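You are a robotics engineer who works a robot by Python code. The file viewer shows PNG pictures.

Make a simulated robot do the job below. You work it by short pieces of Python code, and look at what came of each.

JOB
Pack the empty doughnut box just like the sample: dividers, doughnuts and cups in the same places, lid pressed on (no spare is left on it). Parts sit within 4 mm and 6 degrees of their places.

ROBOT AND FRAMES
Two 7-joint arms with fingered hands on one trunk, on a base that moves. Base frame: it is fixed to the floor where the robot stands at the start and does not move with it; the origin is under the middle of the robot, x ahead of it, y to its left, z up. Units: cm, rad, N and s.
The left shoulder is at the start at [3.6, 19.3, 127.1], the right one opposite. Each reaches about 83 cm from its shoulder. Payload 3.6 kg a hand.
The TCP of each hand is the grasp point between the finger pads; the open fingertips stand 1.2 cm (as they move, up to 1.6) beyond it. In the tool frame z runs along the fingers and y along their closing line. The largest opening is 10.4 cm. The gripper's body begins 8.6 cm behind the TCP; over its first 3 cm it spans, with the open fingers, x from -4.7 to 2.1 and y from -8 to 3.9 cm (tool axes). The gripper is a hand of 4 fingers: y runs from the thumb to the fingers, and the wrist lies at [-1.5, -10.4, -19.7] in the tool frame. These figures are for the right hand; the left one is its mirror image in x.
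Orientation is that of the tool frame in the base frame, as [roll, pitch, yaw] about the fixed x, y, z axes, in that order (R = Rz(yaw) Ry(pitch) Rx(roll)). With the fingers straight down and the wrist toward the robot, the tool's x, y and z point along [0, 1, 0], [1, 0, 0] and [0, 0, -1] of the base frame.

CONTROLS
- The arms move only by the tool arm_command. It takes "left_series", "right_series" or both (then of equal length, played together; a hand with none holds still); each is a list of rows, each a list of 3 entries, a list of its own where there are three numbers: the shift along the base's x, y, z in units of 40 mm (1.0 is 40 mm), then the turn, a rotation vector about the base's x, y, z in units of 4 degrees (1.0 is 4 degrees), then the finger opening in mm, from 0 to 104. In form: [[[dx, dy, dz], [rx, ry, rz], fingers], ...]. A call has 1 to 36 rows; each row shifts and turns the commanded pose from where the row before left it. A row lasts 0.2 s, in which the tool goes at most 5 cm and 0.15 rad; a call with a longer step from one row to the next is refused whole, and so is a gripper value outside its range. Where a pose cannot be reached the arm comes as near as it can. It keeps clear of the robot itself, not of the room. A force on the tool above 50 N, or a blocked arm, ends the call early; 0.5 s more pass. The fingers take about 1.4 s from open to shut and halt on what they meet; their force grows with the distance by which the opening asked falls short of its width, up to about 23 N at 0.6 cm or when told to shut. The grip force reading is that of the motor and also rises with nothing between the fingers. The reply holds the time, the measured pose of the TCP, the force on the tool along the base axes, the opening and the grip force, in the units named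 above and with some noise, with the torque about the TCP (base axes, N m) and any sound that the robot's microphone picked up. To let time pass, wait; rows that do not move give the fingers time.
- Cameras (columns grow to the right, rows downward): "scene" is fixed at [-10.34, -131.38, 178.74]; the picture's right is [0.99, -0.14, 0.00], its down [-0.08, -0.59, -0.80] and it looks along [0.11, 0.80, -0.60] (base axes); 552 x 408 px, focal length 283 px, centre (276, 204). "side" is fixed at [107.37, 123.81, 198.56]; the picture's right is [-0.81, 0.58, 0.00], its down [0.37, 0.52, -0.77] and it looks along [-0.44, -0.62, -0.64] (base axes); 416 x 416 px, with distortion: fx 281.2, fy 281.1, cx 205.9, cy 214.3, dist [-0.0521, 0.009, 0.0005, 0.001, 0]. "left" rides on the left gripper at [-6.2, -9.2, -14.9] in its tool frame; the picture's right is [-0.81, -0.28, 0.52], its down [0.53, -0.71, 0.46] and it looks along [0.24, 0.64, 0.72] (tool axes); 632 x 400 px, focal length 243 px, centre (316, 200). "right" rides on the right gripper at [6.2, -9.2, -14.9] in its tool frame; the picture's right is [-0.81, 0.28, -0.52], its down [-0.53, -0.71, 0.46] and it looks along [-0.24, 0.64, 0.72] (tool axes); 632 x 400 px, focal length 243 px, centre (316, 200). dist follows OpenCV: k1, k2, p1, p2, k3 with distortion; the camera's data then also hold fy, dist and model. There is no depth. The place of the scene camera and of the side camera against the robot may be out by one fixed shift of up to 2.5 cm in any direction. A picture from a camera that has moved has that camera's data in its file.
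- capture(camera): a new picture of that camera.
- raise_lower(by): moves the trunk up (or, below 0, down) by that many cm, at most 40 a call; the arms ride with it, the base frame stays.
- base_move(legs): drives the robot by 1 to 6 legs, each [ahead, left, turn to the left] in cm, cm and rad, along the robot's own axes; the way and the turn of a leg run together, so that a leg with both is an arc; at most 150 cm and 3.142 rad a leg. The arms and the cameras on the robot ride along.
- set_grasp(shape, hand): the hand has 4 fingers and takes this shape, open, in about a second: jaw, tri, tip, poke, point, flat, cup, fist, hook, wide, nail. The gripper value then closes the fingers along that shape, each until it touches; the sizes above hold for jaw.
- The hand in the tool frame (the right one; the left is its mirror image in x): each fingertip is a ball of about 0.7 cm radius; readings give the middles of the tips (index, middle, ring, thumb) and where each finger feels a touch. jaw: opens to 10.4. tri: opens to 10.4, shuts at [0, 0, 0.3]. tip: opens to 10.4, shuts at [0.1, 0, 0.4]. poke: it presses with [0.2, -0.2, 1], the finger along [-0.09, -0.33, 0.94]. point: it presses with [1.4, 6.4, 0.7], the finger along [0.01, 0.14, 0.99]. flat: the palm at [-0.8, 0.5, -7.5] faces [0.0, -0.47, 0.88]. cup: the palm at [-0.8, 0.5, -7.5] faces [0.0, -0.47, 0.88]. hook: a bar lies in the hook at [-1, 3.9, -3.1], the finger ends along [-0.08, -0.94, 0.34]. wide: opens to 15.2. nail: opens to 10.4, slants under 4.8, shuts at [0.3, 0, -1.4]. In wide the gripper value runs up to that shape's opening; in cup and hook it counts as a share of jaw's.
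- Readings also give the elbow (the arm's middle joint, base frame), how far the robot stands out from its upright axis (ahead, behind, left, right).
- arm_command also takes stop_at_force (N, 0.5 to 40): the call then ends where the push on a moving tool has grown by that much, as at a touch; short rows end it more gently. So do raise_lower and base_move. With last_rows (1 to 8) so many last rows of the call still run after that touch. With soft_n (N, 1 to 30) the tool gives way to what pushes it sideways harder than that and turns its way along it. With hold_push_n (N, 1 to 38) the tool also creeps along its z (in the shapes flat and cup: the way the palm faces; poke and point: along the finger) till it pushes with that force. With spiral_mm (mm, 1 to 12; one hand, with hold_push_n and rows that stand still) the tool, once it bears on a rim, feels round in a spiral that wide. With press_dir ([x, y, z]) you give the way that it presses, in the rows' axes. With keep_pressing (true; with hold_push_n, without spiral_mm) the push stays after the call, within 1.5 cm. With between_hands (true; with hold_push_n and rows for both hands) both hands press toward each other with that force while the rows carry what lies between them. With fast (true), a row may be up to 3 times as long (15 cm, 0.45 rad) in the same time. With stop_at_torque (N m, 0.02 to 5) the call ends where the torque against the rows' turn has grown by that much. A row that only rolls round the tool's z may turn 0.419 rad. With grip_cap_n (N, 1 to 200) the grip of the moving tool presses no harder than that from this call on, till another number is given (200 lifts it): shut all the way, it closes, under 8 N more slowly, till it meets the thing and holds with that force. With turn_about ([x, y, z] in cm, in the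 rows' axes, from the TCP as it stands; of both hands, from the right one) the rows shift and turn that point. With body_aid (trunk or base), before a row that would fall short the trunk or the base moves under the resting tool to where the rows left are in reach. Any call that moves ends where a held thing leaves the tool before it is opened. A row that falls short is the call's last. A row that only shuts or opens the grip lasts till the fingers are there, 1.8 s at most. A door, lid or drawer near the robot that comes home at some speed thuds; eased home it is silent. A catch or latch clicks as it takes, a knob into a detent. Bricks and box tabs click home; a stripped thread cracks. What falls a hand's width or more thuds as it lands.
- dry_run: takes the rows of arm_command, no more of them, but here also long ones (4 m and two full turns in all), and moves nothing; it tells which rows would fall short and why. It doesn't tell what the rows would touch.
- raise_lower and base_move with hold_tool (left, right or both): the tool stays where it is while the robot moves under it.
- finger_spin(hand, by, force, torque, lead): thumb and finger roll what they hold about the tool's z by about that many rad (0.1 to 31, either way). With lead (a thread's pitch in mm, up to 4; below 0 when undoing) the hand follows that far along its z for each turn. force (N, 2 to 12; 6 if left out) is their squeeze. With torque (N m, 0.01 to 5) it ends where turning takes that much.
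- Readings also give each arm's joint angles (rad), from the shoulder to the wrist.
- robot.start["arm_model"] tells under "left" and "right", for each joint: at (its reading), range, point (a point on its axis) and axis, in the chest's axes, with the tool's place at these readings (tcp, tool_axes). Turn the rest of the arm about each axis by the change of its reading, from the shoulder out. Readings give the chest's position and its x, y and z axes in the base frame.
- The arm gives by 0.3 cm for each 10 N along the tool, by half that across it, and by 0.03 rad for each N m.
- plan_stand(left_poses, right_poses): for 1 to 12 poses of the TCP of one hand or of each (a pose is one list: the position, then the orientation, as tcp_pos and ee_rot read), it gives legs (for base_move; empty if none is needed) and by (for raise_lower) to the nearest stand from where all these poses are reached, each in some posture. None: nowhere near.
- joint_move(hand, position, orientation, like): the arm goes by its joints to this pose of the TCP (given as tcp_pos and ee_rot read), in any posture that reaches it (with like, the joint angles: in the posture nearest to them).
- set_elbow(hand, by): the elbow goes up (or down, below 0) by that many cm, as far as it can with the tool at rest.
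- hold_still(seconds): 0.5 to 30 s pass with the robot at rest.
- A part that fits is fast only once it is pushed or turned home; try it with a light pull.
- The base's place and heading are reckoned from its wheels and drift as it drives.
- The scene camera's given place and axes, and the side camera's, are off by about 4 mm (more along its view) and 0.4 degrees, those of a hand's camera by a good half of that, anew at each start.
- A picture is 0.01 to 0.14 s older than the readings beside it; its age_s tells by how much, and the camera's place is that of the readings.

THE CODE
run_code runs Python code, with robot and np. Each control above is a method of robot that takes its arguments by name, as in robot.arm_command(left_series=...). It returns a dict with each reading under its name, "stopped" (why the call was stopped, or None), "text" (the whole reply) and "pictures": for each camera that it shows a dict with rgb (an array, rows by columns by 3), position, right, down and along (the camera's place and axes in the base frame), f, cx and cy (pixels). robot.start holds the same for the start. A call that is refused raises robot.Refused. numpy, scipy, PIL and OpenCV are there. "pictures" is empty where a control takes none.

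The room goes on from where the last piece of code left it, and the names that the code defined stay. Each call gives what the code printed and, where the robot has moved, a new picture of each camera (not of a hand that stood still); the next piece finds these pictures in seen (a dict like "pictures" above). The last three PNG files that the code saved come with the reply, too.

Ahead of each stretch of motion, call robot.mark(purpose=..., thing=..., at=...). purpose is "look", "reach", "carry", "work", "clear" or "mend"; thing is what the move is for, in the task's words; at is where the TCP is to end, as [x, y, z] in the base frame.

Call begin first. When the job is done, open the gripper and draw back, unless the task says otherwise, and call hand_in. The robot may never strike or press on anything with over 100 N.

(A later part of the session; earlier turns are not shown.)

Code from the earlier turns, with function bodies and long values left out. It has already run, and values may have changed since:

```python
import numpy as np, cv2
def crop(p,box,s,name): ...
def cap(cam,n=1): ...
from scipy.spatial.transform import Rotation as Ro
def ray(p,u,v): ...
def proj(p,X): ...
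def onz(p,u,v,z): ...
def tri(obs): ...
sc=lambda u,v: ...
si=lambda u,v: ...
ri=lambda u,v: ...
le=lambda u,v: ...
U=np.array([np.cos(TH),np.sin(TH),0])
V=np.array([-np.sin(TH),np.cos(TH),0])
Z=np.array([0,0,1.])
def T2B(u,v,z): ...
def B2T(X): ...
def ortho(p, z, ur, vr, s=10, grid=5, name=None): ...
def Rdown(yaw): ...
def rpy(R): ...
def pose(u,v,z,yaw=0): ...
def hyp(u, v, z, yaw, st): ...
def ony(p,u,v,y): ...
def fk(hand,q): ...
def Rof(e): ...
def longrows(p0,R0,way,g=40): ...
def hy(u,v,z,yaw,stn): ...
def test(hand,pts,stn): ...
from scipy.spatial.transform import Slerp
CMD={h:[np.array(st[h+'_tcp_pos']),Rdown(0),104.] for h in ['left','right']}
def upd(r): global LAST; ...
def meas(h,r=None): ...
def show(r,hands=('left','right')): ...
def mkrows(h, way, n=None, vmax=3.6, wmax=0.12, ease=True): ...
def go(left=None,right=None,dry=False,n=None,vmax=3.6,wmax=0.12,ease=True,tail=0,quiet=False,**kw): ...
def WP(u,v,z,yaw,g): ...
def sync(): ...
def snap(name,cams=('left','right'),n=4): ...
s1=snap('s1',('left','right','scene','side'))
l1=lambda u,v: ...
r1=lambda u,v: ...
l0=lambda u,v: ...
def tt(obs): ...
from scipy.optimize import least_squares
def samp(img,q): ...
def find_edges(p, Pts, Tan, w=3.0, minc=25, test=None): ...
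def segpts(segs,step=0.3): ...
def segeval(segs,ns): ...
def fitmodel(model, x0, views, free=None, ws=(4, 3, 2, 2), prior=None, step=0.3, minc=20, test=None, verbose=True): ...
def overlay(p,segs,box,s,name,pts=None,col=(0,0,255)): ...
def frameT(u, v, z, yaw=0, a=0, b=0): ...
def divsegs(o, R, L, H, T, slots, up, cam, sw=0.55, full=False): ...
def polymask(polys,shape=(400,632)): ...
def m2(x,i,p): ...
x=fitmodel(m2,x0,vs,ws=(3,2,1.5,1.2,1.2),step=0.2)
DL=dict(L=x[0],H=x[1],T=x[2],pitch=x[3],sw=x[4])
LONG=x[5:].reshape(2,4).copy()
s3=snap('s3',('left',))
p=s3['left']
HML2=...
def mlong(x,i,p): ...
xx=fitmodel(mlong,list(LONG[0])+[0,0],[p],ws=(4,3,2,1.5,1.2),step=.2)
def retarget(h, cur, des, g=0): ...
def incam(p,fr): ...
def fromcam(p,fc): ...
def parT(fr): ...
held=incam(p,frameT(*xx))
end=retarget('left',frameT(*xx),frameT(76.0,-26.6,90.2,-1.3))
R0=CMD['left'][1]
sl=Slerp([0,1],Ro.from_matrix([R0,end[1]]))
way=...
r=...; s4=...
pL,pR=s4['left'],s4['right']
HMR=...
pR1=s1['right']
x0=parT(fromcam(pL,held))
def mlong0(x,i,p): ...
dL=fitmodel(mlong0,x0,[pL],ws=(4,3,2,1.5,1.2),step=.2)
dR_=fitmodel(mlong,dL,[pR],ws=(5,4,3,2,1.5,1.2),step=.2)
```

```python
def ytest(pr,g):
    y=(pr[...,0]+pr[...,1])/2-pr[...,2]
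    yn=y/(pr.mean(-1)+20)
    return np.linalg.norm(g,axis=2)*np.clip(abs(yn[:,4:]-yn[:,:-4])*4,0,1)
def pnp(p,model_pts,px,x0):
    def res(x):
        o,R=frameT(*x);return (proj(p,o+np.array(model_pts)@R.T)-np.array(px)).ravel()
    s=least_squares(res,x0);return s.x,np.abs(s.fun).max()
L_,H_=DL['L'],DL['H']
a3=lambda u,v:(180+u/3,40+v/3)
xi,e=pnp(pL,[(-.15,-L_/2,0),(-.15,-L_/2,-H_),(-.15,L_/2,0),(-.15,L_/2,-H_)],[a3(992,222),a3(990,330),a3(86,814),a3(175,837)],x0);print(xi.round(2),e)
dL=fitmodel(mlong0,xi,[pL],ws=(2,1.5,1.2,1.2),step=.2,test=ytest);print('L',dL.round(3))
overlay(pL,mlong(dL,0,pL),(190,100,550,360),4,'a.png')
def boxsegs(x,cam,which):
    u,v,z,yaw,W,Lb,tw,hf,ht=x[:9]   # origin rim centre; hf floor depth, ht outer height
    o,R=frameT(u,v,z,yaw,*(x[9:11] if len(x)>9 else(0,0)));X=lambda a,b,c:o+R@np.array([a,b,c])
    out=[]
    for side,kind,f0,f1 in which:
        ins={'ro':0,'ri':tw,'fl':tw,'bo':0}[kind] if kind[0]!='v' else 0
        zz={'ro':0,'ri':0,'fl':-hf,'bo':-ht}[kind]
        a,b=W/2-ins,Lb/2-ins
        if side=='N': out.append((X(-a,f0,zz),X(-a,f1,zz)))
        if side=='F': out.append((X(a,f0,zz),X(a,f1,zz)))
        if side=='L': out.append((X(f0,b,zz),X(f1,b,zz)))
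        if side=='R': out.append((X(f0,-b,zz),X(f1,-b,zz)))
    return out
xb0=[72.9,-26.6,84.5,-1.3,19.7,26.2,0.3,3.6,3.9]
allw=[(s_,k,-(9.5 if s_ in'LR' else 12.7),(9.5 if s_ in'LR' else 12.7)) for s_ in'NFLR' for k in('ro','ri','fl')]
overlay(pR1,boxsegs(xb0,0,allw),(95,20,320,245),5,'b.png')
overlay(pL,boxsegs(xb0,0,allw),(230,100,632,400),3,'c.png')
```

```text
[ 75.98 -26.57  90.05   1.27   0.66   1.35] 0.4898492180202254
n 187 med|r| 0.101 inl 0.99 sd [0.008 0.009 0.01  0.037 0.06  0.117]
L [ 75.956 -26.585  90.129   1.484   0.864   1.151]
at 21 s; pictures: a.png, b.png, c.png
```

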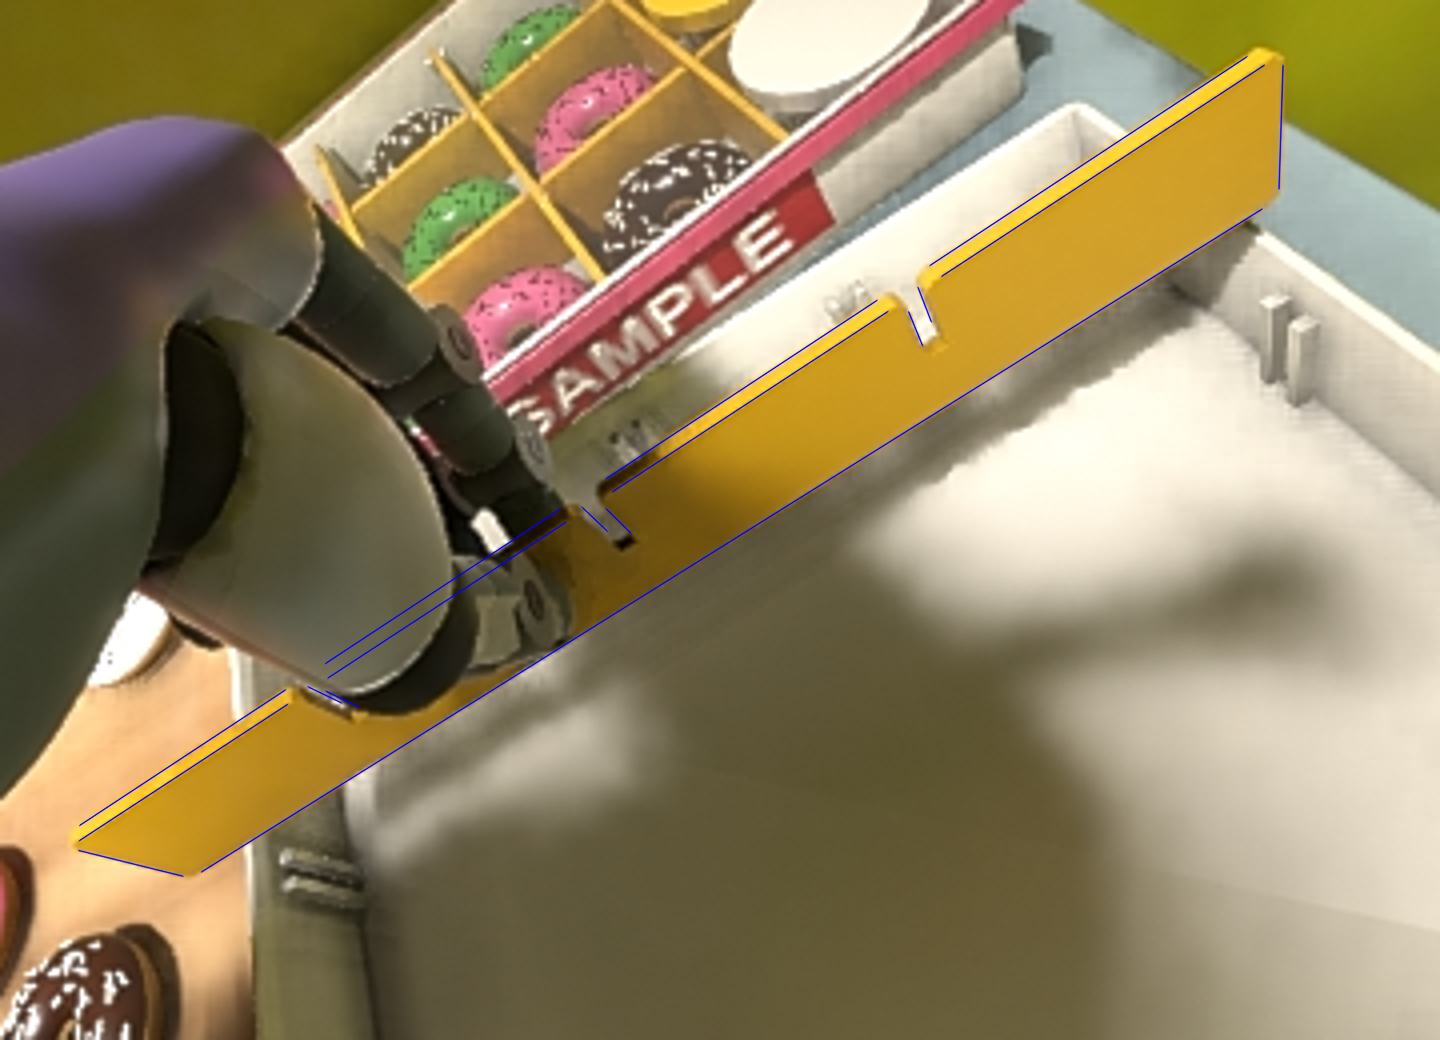

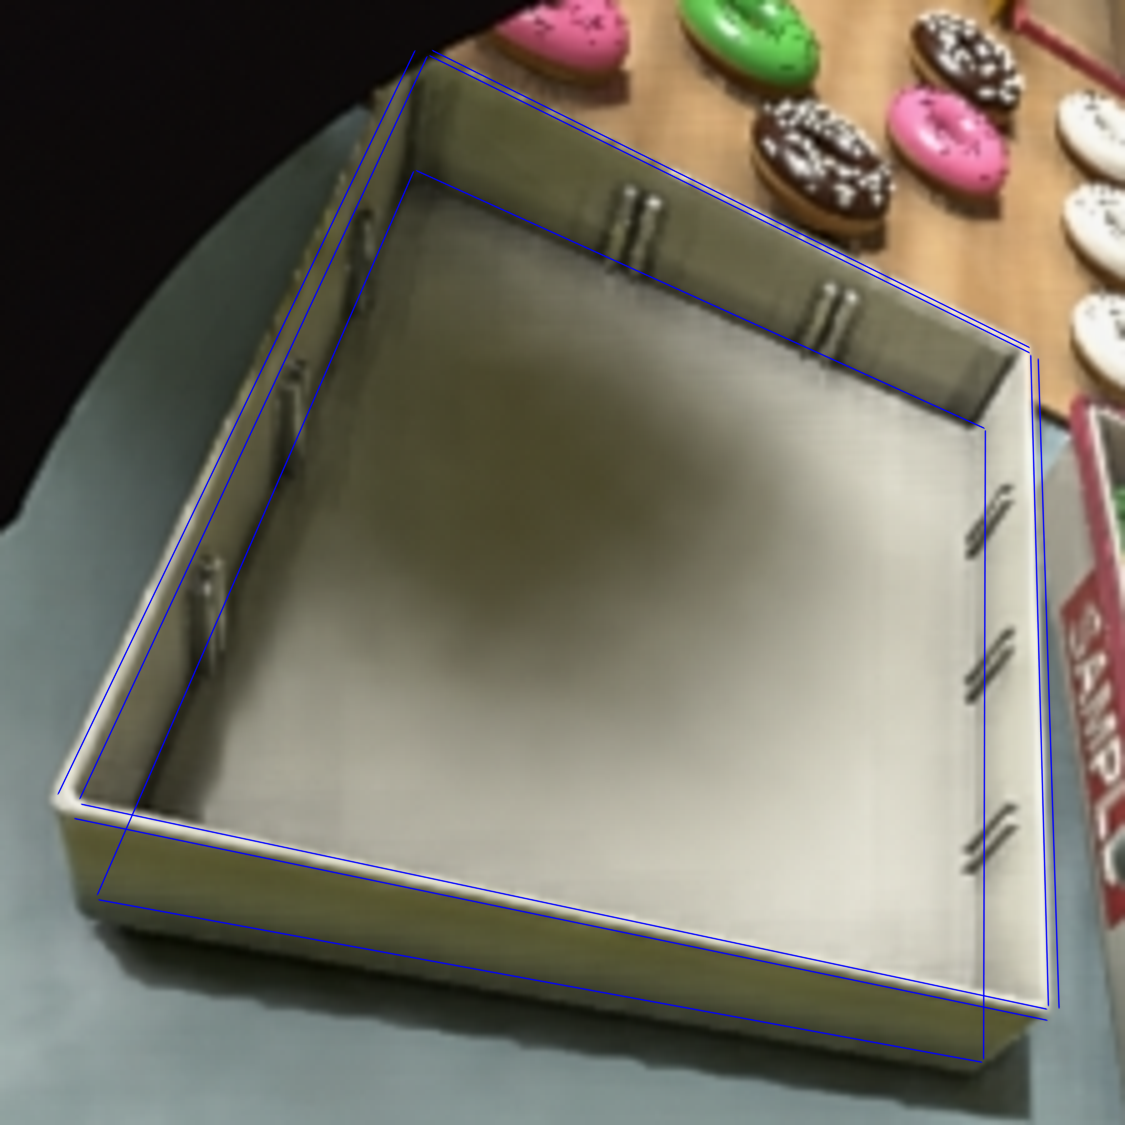

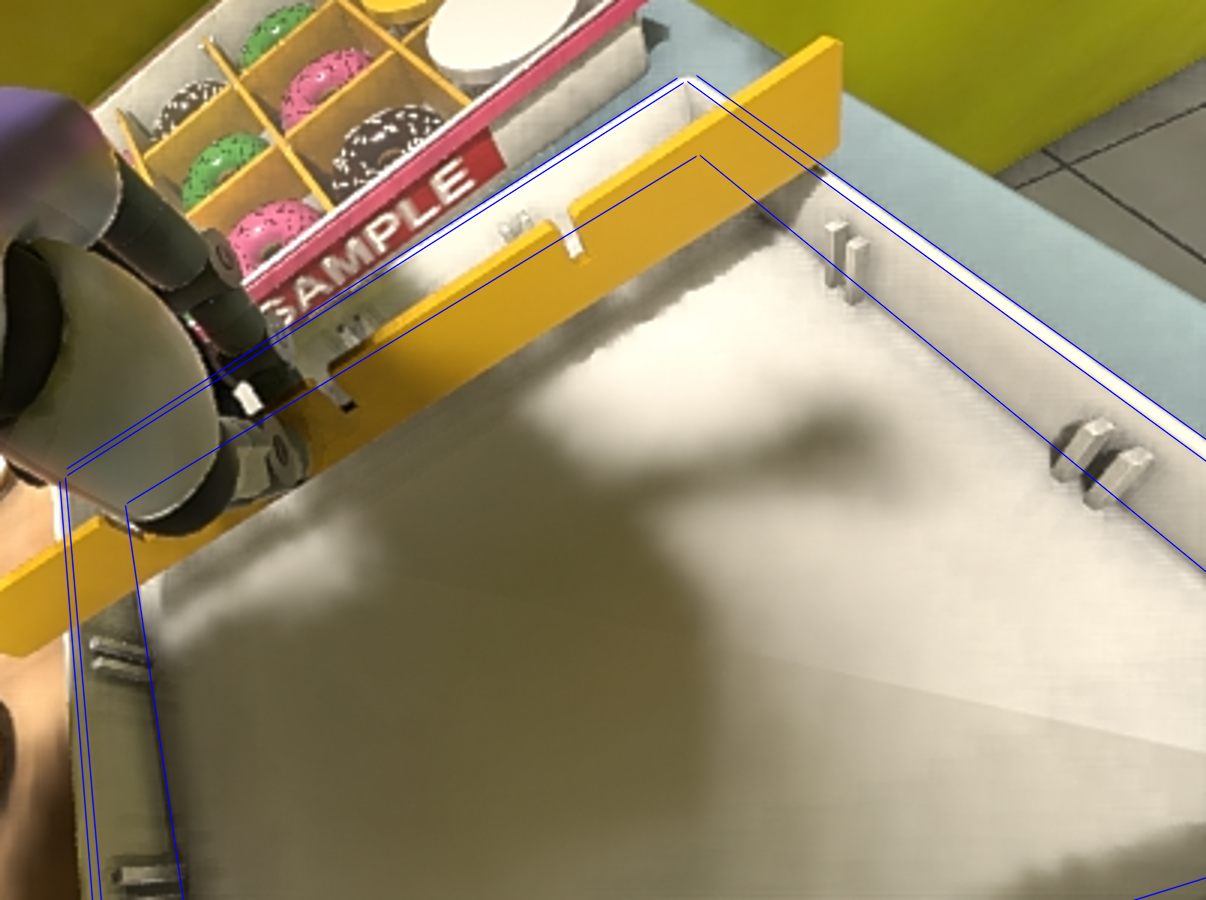

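```python
def adj(p,d):
    # correction in camera frame: d[:3] shift cm, d[3:] rot deg
    Rc=np.stack([p['right'],p['down'],p['along']],1);q=dict(p)
    q['position']=p['position']+Rc@np.array(d[:3]);R2=Rc@Ro.from_rotvec(np.radians(d[3:6])).as_matrix()
    q['right'],q['down'],q['along']=R2.T;return q
def joint(x0,groups,extra,free=None,ws=(3,2,1.5,1.2),step=.25):
    # groups: list of (viewfn(x)->p, segfn(x,p)->segs, test, minc)
    x=np.array(x0,float);free=list(range(len(x))) if free is None else list(free)
    ns=[segpts(g[1](x,g[0](x)),step) for g in groups]
    for w in ws:
        ob=[find_edges(g[0](x),*segeval(g[1](x,g[0](x)),ns[i]),w,g[3],g[2]) for i,g in enumerate(groups)]
        def res(y,split=False):
            xx=x.copy();xx[free]=y;out=[]
            for i,g in enumerate(groups):
                p=g[0](xx);f,n,ok=ob[i];q=proj(p,segeval(g[1](xx,p),ns[i])[0]);out.append(((q-f)*n).sum(1)[ok])
            out.append(extra(xx))
            return out if split else np.concatenate(out)
        ne=len(extra(x))
        def loss(z):
            c=(0.125*w+.1)**2;r=np.stack([c*np.log1p(z/c),1/(1+z/c),-1/c/(1+z/c)**2])
            if ne: r[0,-ne:]=z[-ne:];r[1,-ne:]=1;r[2,-ne:]=0
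            return r
        sol=least_squares(res,x[free],loss=loss);x[free]=sol.x
    rr=res(sol.x,True);print([(len(a),float(np.median(abs(a)).round(2))) for a in rr[:-1]],'extra',rr[-1].round(1))
    return x
wL=[('R','ro',-5,4.5),('R','ri',-5,4.5),('R','ro',7.5,9.3),('F','ro',-12.6,-3),('L','ro',-3.5,3.8),('R','fl',-2,2),('L','fl',-2.3,2.3)]
wR=[('R','ro',-9.4,9.4),('R','ri',-9.4,8),('N','ro',-12.6,0),('N','ri',-12.6,-5),('F','ro',-12,12),('L','ro',-8,9.4),('L','fl',-9,-4.5),('L','fl',-2,2),('L','fl',4.5,9),('R','bo',-9,9)]
e8=lambda u,v:(470+u/8,150+v/8);f8=lambda u,v:(235+u/8,280+v/8);g5=lambda u,v:(95+u/5,v/5)
def ribs(x):
    u,v,z,yaw,W,Lb,tw,hf,ht=x[:9];pitch,gap,hr,dep=x[21:25];o,R=frameT(u,v,z,yaw);b=Lb/2-tw
    X=lambda a,b,c:o+R@np.array([a,b,c]);h=pitch/2;g=gap/2
    Lp=[(X(h+g,-b+dep/2,-hr),e8(311,200)),(X(h-g,-b+dep/2,-hr),e8(369,243)),(X(-h+g,-b+dep/2,-hr),e8(1012,738)),(X(-h-g,-b+dep/2,-hr),e8(1116,815)),
        (X(h+g,-b+dep,-hf),e8(292,362)),(X(h-g,-b+dep,-hf),e8(347,407)),(X(-h+g,-b+dep,-hf),e8(897,872)),(X(-h-g,-b+dep,-hf),e8(986,946)),
        (X(h+g,b-dep/2,-hr),f8(210,272)),(X(h-g,b-dep/2,-hr),f8(216,327)),(X(-h+g,b-dep/2,-hr),f8(270,893))]
    Rp=[(X(-h-g,b-dep/2,-hr),g5(630,292)),(X(-h+g,b-dep/2,-hr),g5(654,301)),(X(h-g,b-dep/2,-hr),g5(831,388)),(X(h+g,b-dep/2,-hr),g5(852,396))]
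    a=W/2-tw;pv=DL['pitch']
    Rp+=[(X(a-dep/2,pv,-hr),g5(1008,594)),(X(a-dep/2,0,-hr),g5(1010,739)),(X(a-dep/2,-pv,-hr),g5(1013,915)),(X(-a+dep/2,-pv,-hr),g5(210,665)),(X(-a+dep/2,0,-hr),g5(295,465))]
    return Lp,Rp
def extra(x):
    Lp,Rp=ribs(x);pr=adj(pR,x[15:21])
    return np.concatenate([np.concatenate([proj(pL,a)-b for a,b in Lp]),.6*np.concatenate([proj(pr,a)-b for a,b in Rp]),x[15:18]/.3*.4,x[18:21]/.35*.4,[(x[21]-6.456)*10]])
groups=[(lambda x:pL,lambda x,p:boxsegs(x[:9],0,wL),None,8),(lambda x:adj(pR1,x[15:21]),lambda x,p:boxsegs(x[:9],0,wR),None,8),
 (lambda x:pL,lambda x,p:mlong0(x[9:15],0,p),ytest,20),(lambda x:adj(pR,x[15:21]),lambda x,p:mlong(x[9:15],0,p),ytest,20)]
X0=np.r_[72.7,-26.6,84.5,-1.3,19.6,26.3,0.3,3.6,3.9,dL,np.zeros(6),6.45,.8,1.2,.4]
XJ=joint(X0,groups,extra,ws=(2.5,2,1.5,1.2,1.0))
np.set_printoptions(suppress=True,linewidth=160)
print('box',XJ[:9].round(3),'\ndiv',XJ[9:15].round(3),'\ncamR',XJ[15:21].round(3),'\nribs',XJ[21:].round(3))
overlay(adj(pR1,XJ[15:21]),boxsegs(XJ[:9],0,wR),(95,20,320,245),5,'b.png',pts=[a for a,b in ribs(XJ)[1]])
overlay(pL,boxsegs(XJ[:9],0,wL),(230,100,632,400),4,'c.png',pts=[a for a,b in ribs(XJ)[0]])
```

```text
[(169, 0.11), (440, 0.13), (148, 0.11), (154, 0.21)] extra [ 0.5 -0.3  0.7  0.1  0.3 -0.5  0.2 -0.2 -0.2 -0.1 -0.4 -0.1 -0.2  0.3
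 -0.4  0.2 -0.1  0.2 -0.1  0.4  0.2  0.4  0.1  0.2 -0.   0.5 -0.   0.3
 -0.1  0.5  0.1  0.   0.2 -0.1  0.3 -0.6 -1.   0.7 -0.5  0.9 -0.1 -0.1
 -0.9  0.1  0.4  0.1  0.4]
box [ 72.591 -26.426  84.651  -1.185  19.941  26.309   0.249   3.841   4.103] 
div [ 75.949 -26.582  90.135   1.466   0.83    1.039] 
camR [-0.083 -0.042 -0.639  0.084  0.358  0.09 ] 
ribs [6.494 0.711 0.942 0.4  ]
at 21 s; pictures: b.png, c.png
```

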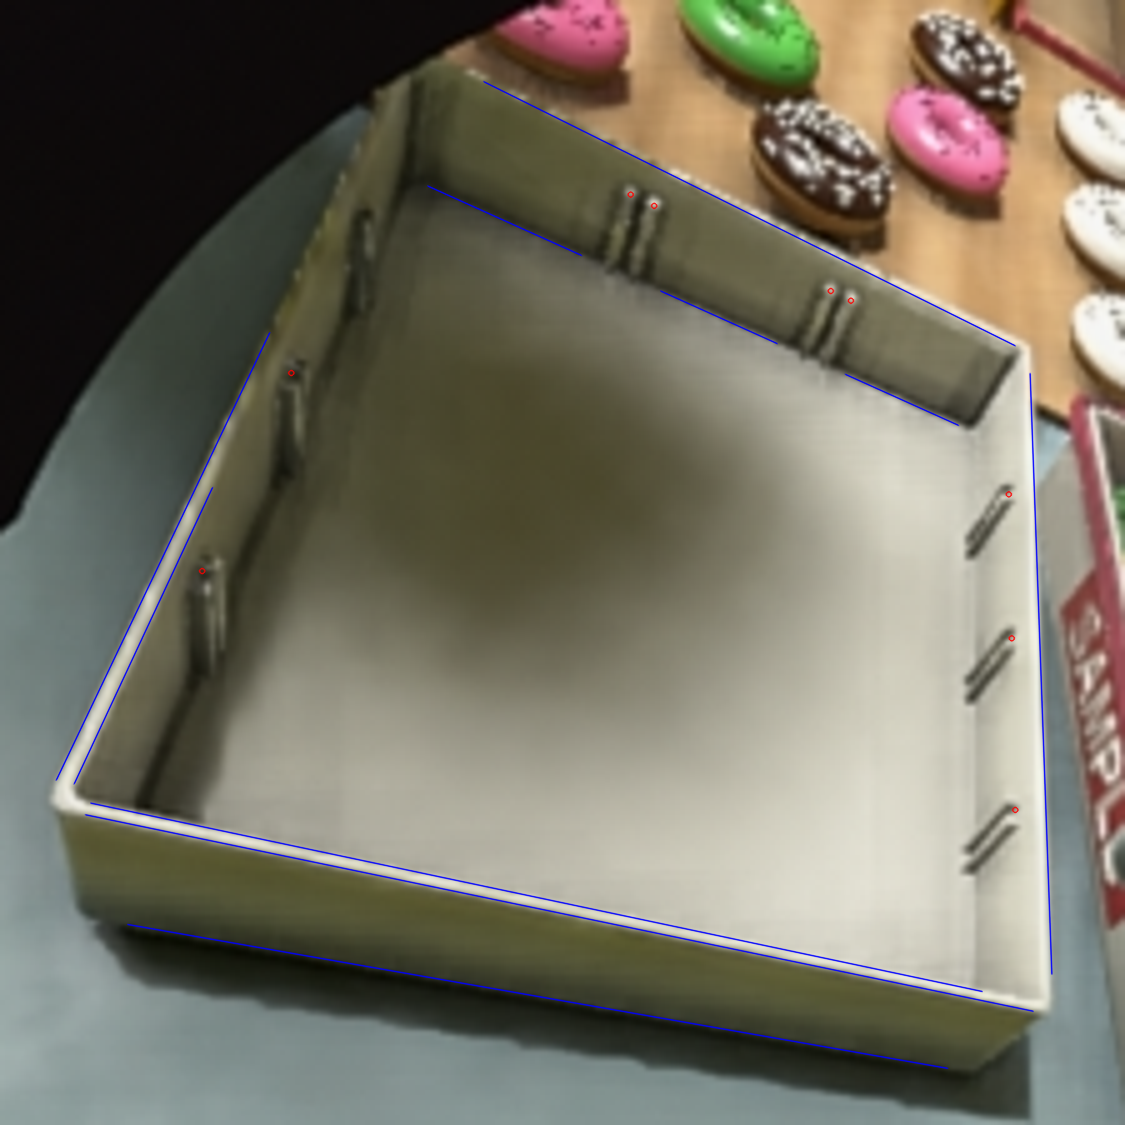

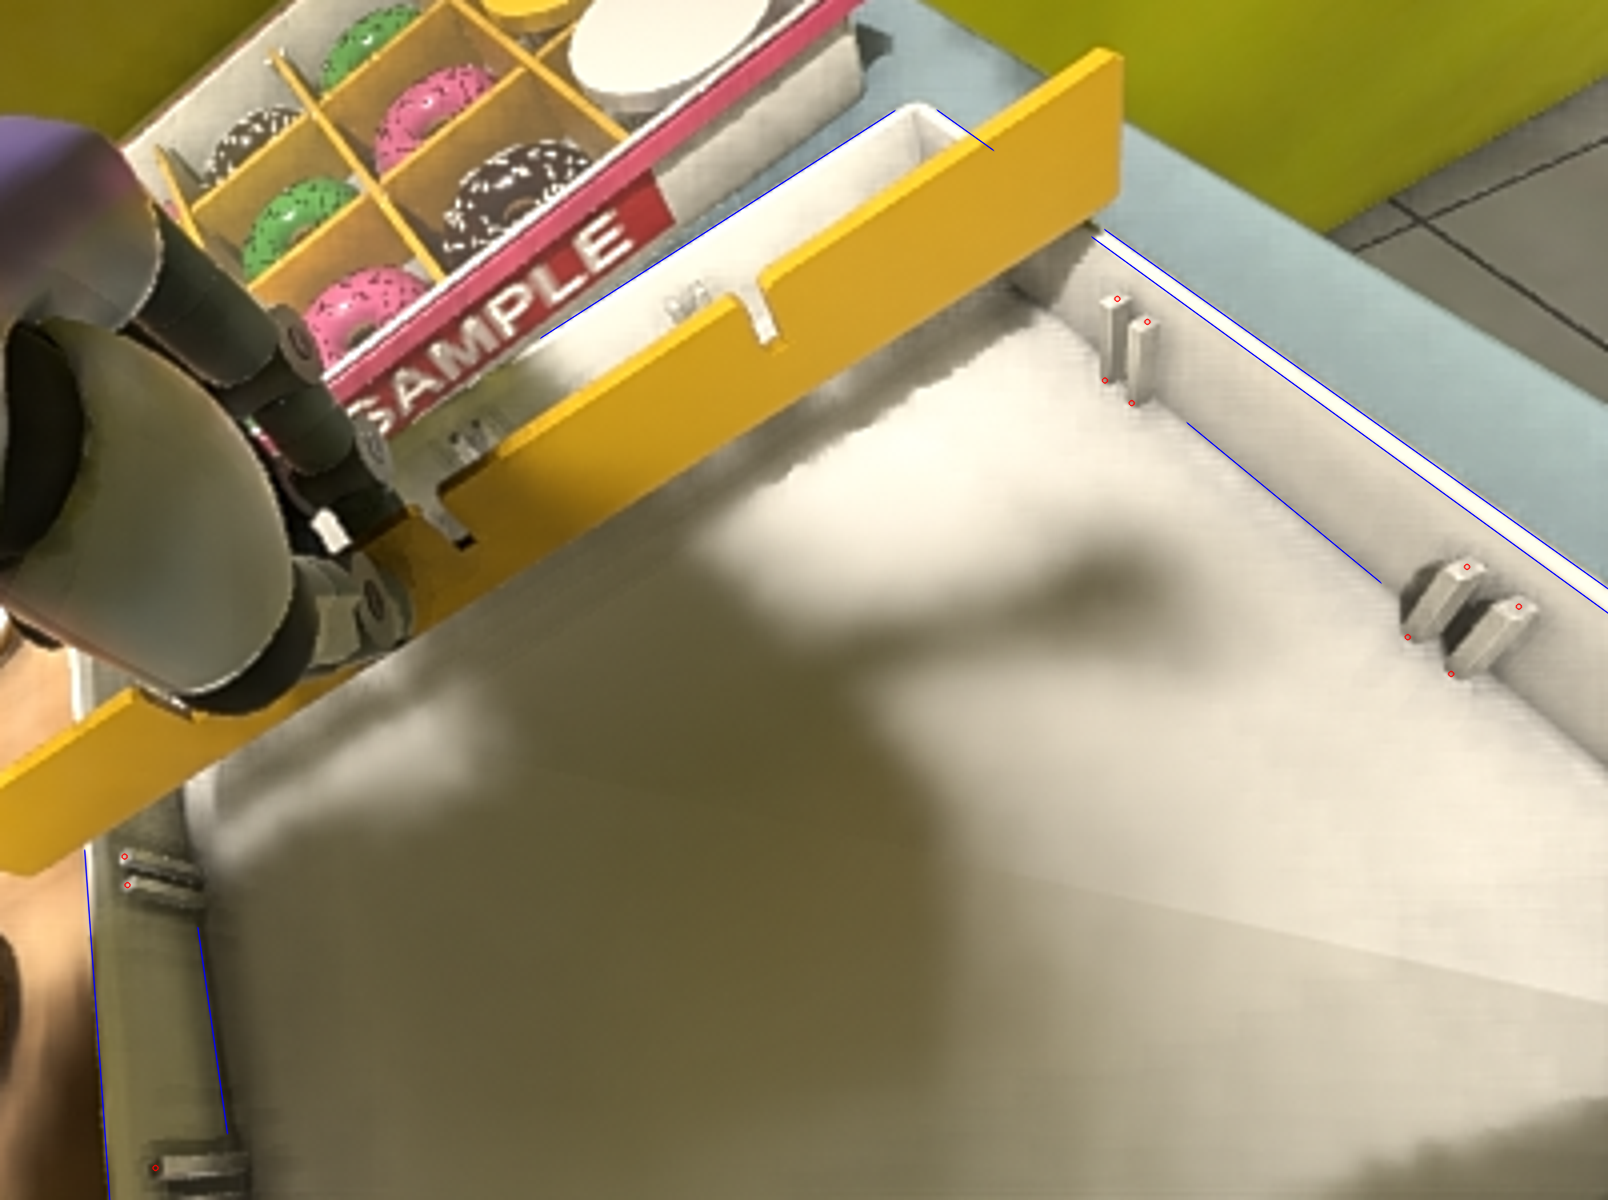

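```python
BOX=XJ[:9].copy();RIB=XJ[21:].copy();CAMR=XJ[15:21].copy()
def boxpt(a,b,B=None):
    B=BOX if B is None else B
    o,R=frameT(*B[:4]);return B2T(o+R@np.array([a,b,0]))[:2]
tu,tv=boxpt(3.235,0)
cur=frameT(*XJ[9:15]);held=incam(pL,cur)
r=go([retarget('left',cur,frameT(tu,tv,88.4,BOX[3]))],n=4)
s5=snap('s5');pL,pR=s5['left'],s5['right'];pL['mask']=HML2;pR['mask']=s4['right']['mask']
d0=parT(fromcam(pL,held));print('pred',d0.round(3),'target',tu,tv)
wL2=[('R','ro',-5,1.5),('R','ri',-5,1.5),('R','ro',6.5,9.3),('F','ro',-12.6,-3),('L','ro',-3.5,1.8),('R','fl',-2,2),('L','fl',-2.3,2.3)]
dL=fitmodel(mlong0,d0,[pL],ws=(3,2,1.5,1.2),step=.2,test=ytest);print('L',dL.round(3))
b=fitmodel(lambda x,i,p:boxsegs(x,0,wL2),BOX,[pL],free=[0,1,3],ws=(2,1.5,1.2),minc=8);print('box',b.round(3))
dR_=fitmodel(mlong,dL,[adj(pR,CAMR)],free=[0,1,3,5],ws=(3,2,1.5,1.2),step=.2,test=ytest);print('R',dR_.round(3))
overlay(pL,boxsegs(b,0,wL2)+mlong0(dL,0,pL),(190,90,632,400),3,'c.png')
```

```text
t 22.2 stopped: None
  left T [ 76.02 -24.45  87.4 ] yaw -4.15 zax [ 0.073 -0.026 -0.997] F [ 0.2 -0.   0.1] M [-0.02 -0.01  0.01] w 0.19 gf 14.8
  | left_touch: [[-0.83, 0.16, 0.33], [0.96, -0.01, 0.37], -, [0.11, -0.23, 0.15]]
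  | left joints allow a turn about the tool's z of: [2.094, -0.698]
  | stops so far: 1
pred [ 75.872 -26.531  88.312  -1.074  -0.004  -0.076] target 75.82494680832009 -26.492462664024114
n 192 med|r| 0.108 inl 0.95 sd [0.007 0.01  0.009 0.04  0.061 0.116]
L [ 75.873 -26.514  88.319  -1.564  -0.053   0.816]
n 114 med|r| 0.151 inl 0.77 sd [0.012 0.004 0.054]
box [ 72.566 -26.386  84.651  -1.018  19.941  26.309   0.249   3.841   4.103]
n 178 med|r| 0.174 inl 0.97 sd [0.01  0.027 0.061 0.163]
R [ 75.842 -26.389  88.319  -1.759  -0.053   0.199]
at 22 s; pictures: scene, left, side, c.png
```

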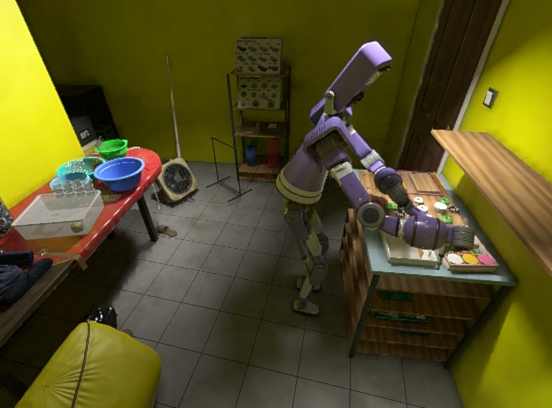

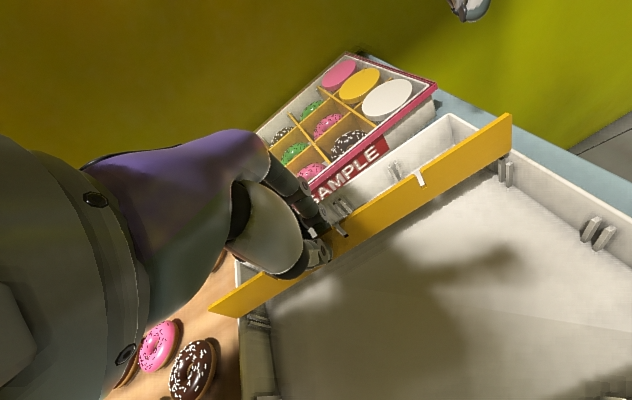

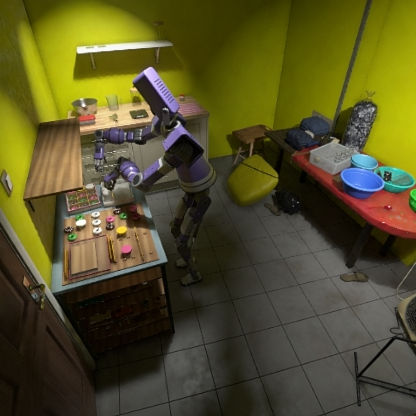

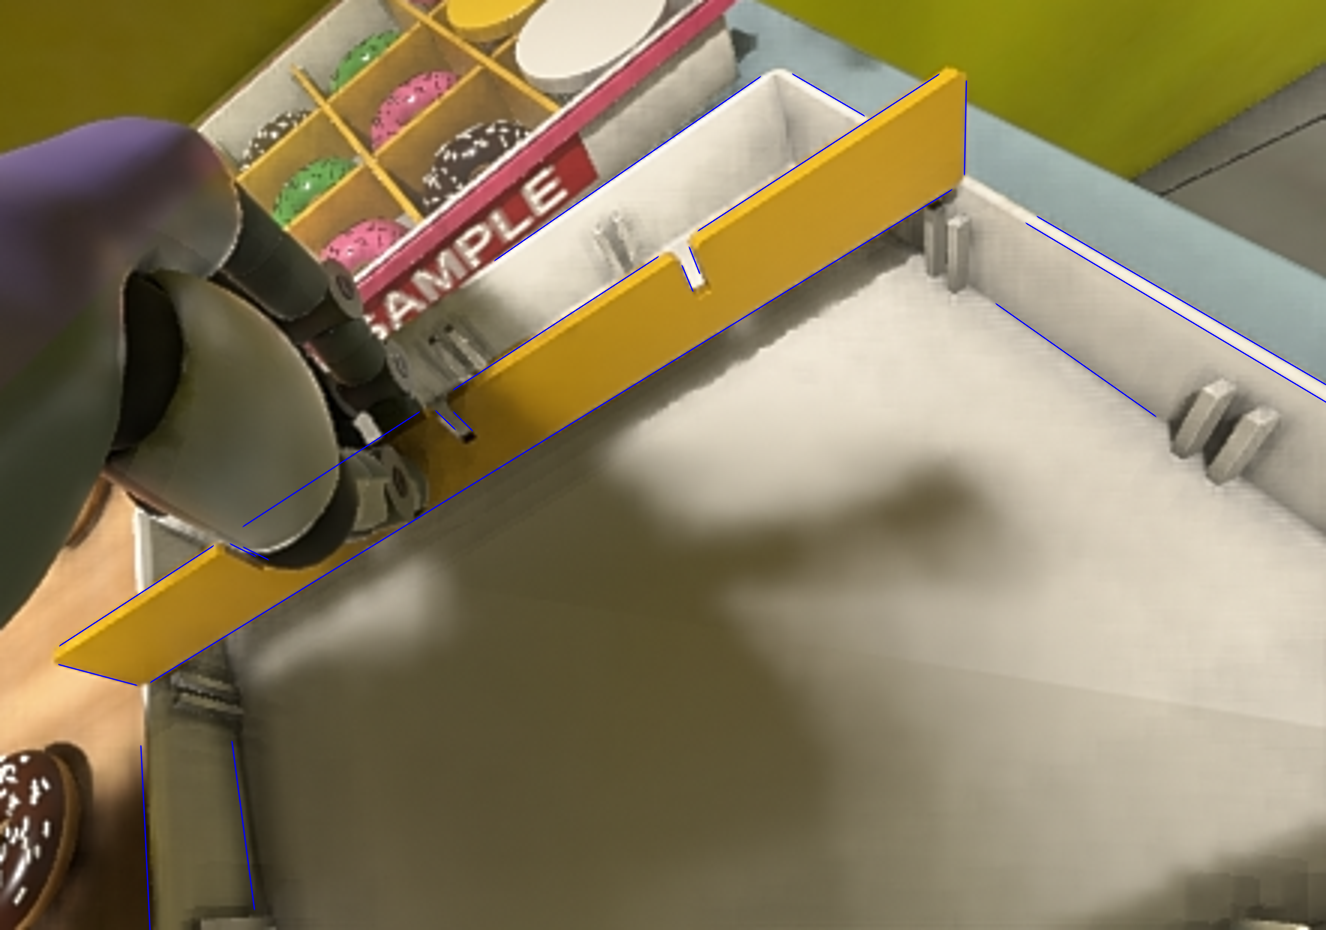

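```python
dm=dL.copy();dm[1]=-26.48;dm[3]=-1.62;dm[5]=0.6
cur=frameT(*dm);held=incam(pL,frameT(*dL))
w1=retarget('left',cur,frameT(75.82,-26.47,88.15,-1.12));w2=retarget('left',cur,frameT(75.82,-26.47,84.1,-1.12))
r=go([w1,w2],n=12,ease=False,stop_at_force=4)
s6=snap('s6');pL,pR=s6['left'],s6['right'];pL['mask']=HML2;pR['mask']=s4['right']['mask']
d0=parT(fromcam(pL,held));print('pred',d0.round(3))
dL=fitmodel(mlong0,d0,[pL],ws=(3,2,1.5,1.2),step=.2,test=ytest);print('L',dL.round(3))
overlay(pL,boxsegs(BOX,0,wL2)+mlong0(dL,0,pL),(190,60,632,400),3,'c.png')
crop(pR,(95,0,400,260),4,'b.png')
```

```text
t 25.1 stopped: None
  left T [ 75.92 -24.38  83.06] yaw -3.66 zax [ 0.077 -0.02  -0.997] F [ 1.2 -0.8 -0.2] M [ 0.02 -0.01 -0.01] w 0.2 gf 14.8
  | left_touch: [[-0.84, 0.03, 0.34], [1.05, 0.02, 0.3], -, [0.15, -0.14, 0.23]]
  | left joints allow a turn about the tool's z of: [1.222, -0.524]
  | stops so far: 1
pred [ 75.909 -26.407  84.147  -1.072   0.053   0.428]
n 177 med|r| 0.059 inl 0.98 sd [0.017 0.017 0.02  0.09  0.133 0.13 ]
L [ 75.969 -26.464  84.09   -0.725   0.503   0.014]
at 25 s; pictures: scene, left, side, c.png, b.png
```

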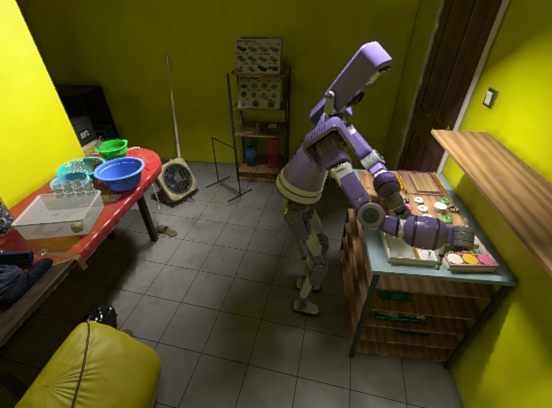

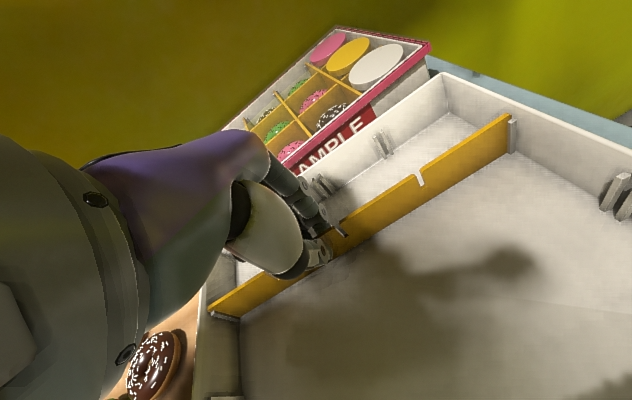

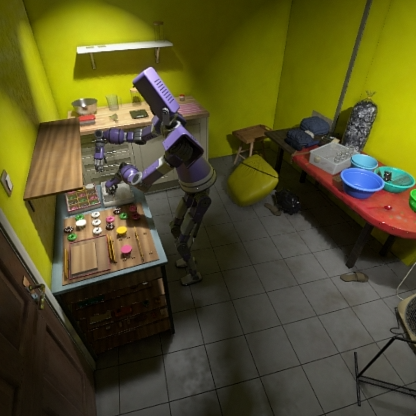

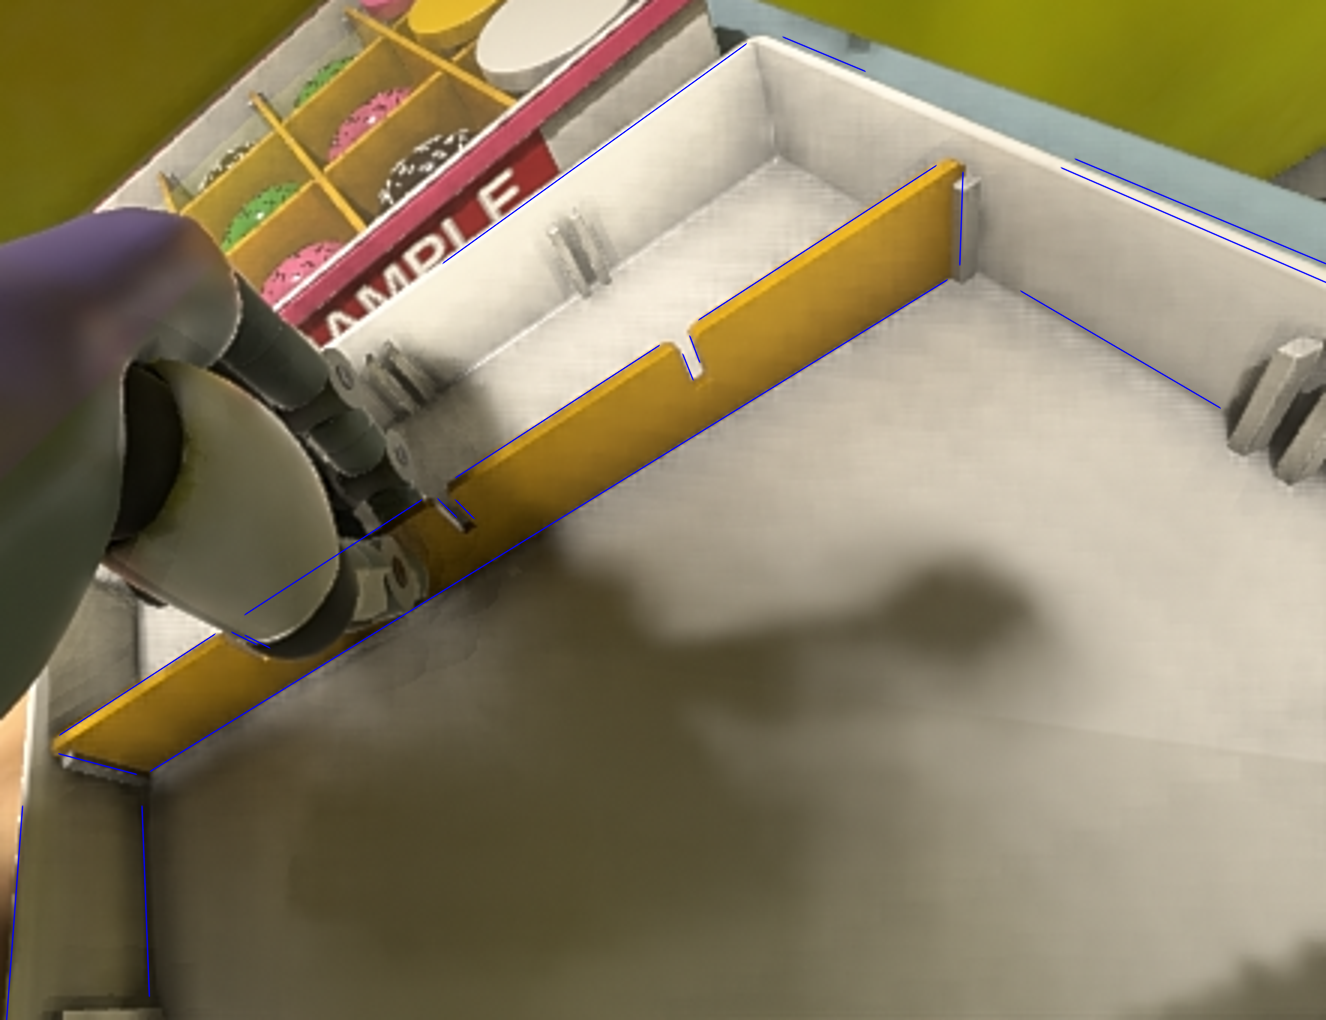

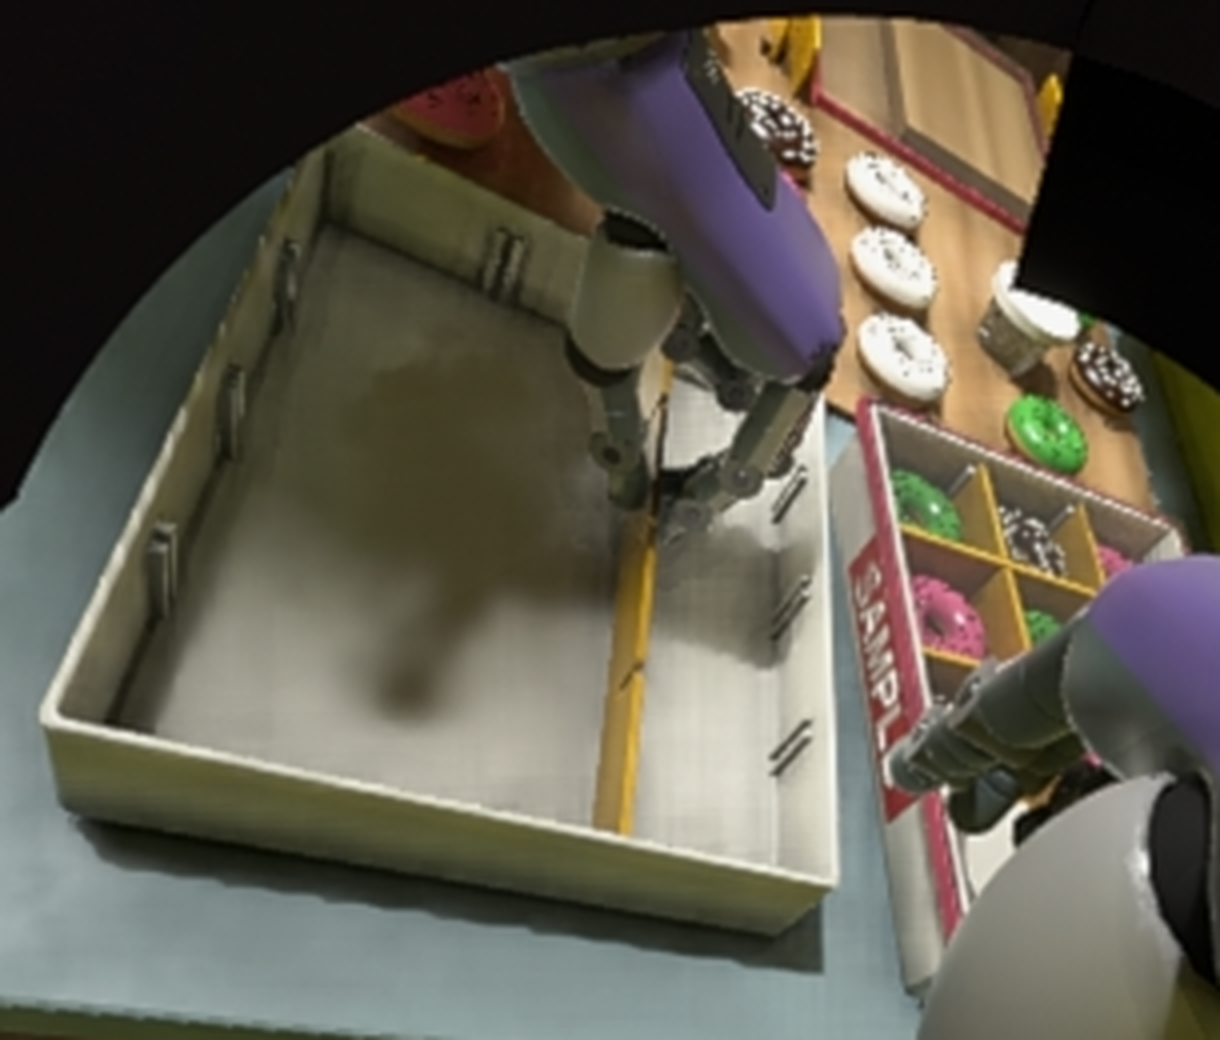

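```python
c=CMD['left']
r=go([(c[0]-0.7*Z,c[1],0)],n=5,ease=False,stop_at_force=3)
s7=snap('s7');pL=s7['left'];pL['mask']=HML2
d0=parT(fromcam(pL,held));print('pred',d0.round(3))
dL=fitmodel(mlong0,d0,[pL],ws=(3,2,1.5,1.2),step=.2,test=ytest);print('L',dL.round(3))
wL3=[('R','ro',-2.5,9.3),('R','ri',-2.5,2.5),('F','ro',-12.6,-3),('L','ro',-3.5,3),('R','fl',-2,2),('L','fl',-2.3,2.3),('F','fl',-12,-7.5)]
def mb(x,i,p): return boxsegs(x,0,[wL,wL2,wL3,wL3][i])
vs=[s4['left'],s5['left'],s6['left'],s7['left']]
b0=BOX.copy();b0[2]-=.2;b0[4:6]*=1.008
b=fitmodel(mb,b0,vs,free=[0,1,2,3,5,6,7],ws=(3,2,1.5,1.2),minc=8);print('box',b.round(3))
overlay(pL,boxsegs(b,0,wL3)+mlong0(dL,0,pL),(190,60,632,400),3,'c.png')
```

```text
t 26.3 stopped: stopped in row 3 (left hand): the force on the tool changed by as much as was asked; the commanded pose now lies on the row's line, as far along as the tool got
  left T [ 75.95 -24.41  83.02] yaw -3.70 zax [ 0.078 -0.023 -0.997] F [0.3 0.8 1.2] M [ 0.01  0.   -0.02] w 0.15 gf 15.4
  | left_touch: [[-0.77, 0.08, 0.26], [1.05, -0.06, 0.34], -, [0.03, -0.19, 0.18]]
  | left joints allow a turn about the tool's z of: [1.222, -0.524]
  | stops so far: 1
  | stopped in row 3 (left hand): the force on the tool changed by as much as was asked; the commanded pose now lies on the row's line, as far along as the tool got
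pred [ 75.934 -26.436  84.105  -1.096   0.01    0.427]
n 175 med|r| 0.063 inl 0.99 sd [0.016 0.026 0.019 0.102 0.148 0.127]
L [ 75.937 -26.445  84.142  -0.837   0.306   0.529]
n 523 med|r| 0.106 inl 0.87 sd [0.018 0.004 0.011 0.029 0.022 0.003 0.008]
box [ 73.065 -26.377  84.311  -0.942  20.1    26.752   0.249   4.019   4.103]
at 26 s; pictures: scene, side, c.png
```

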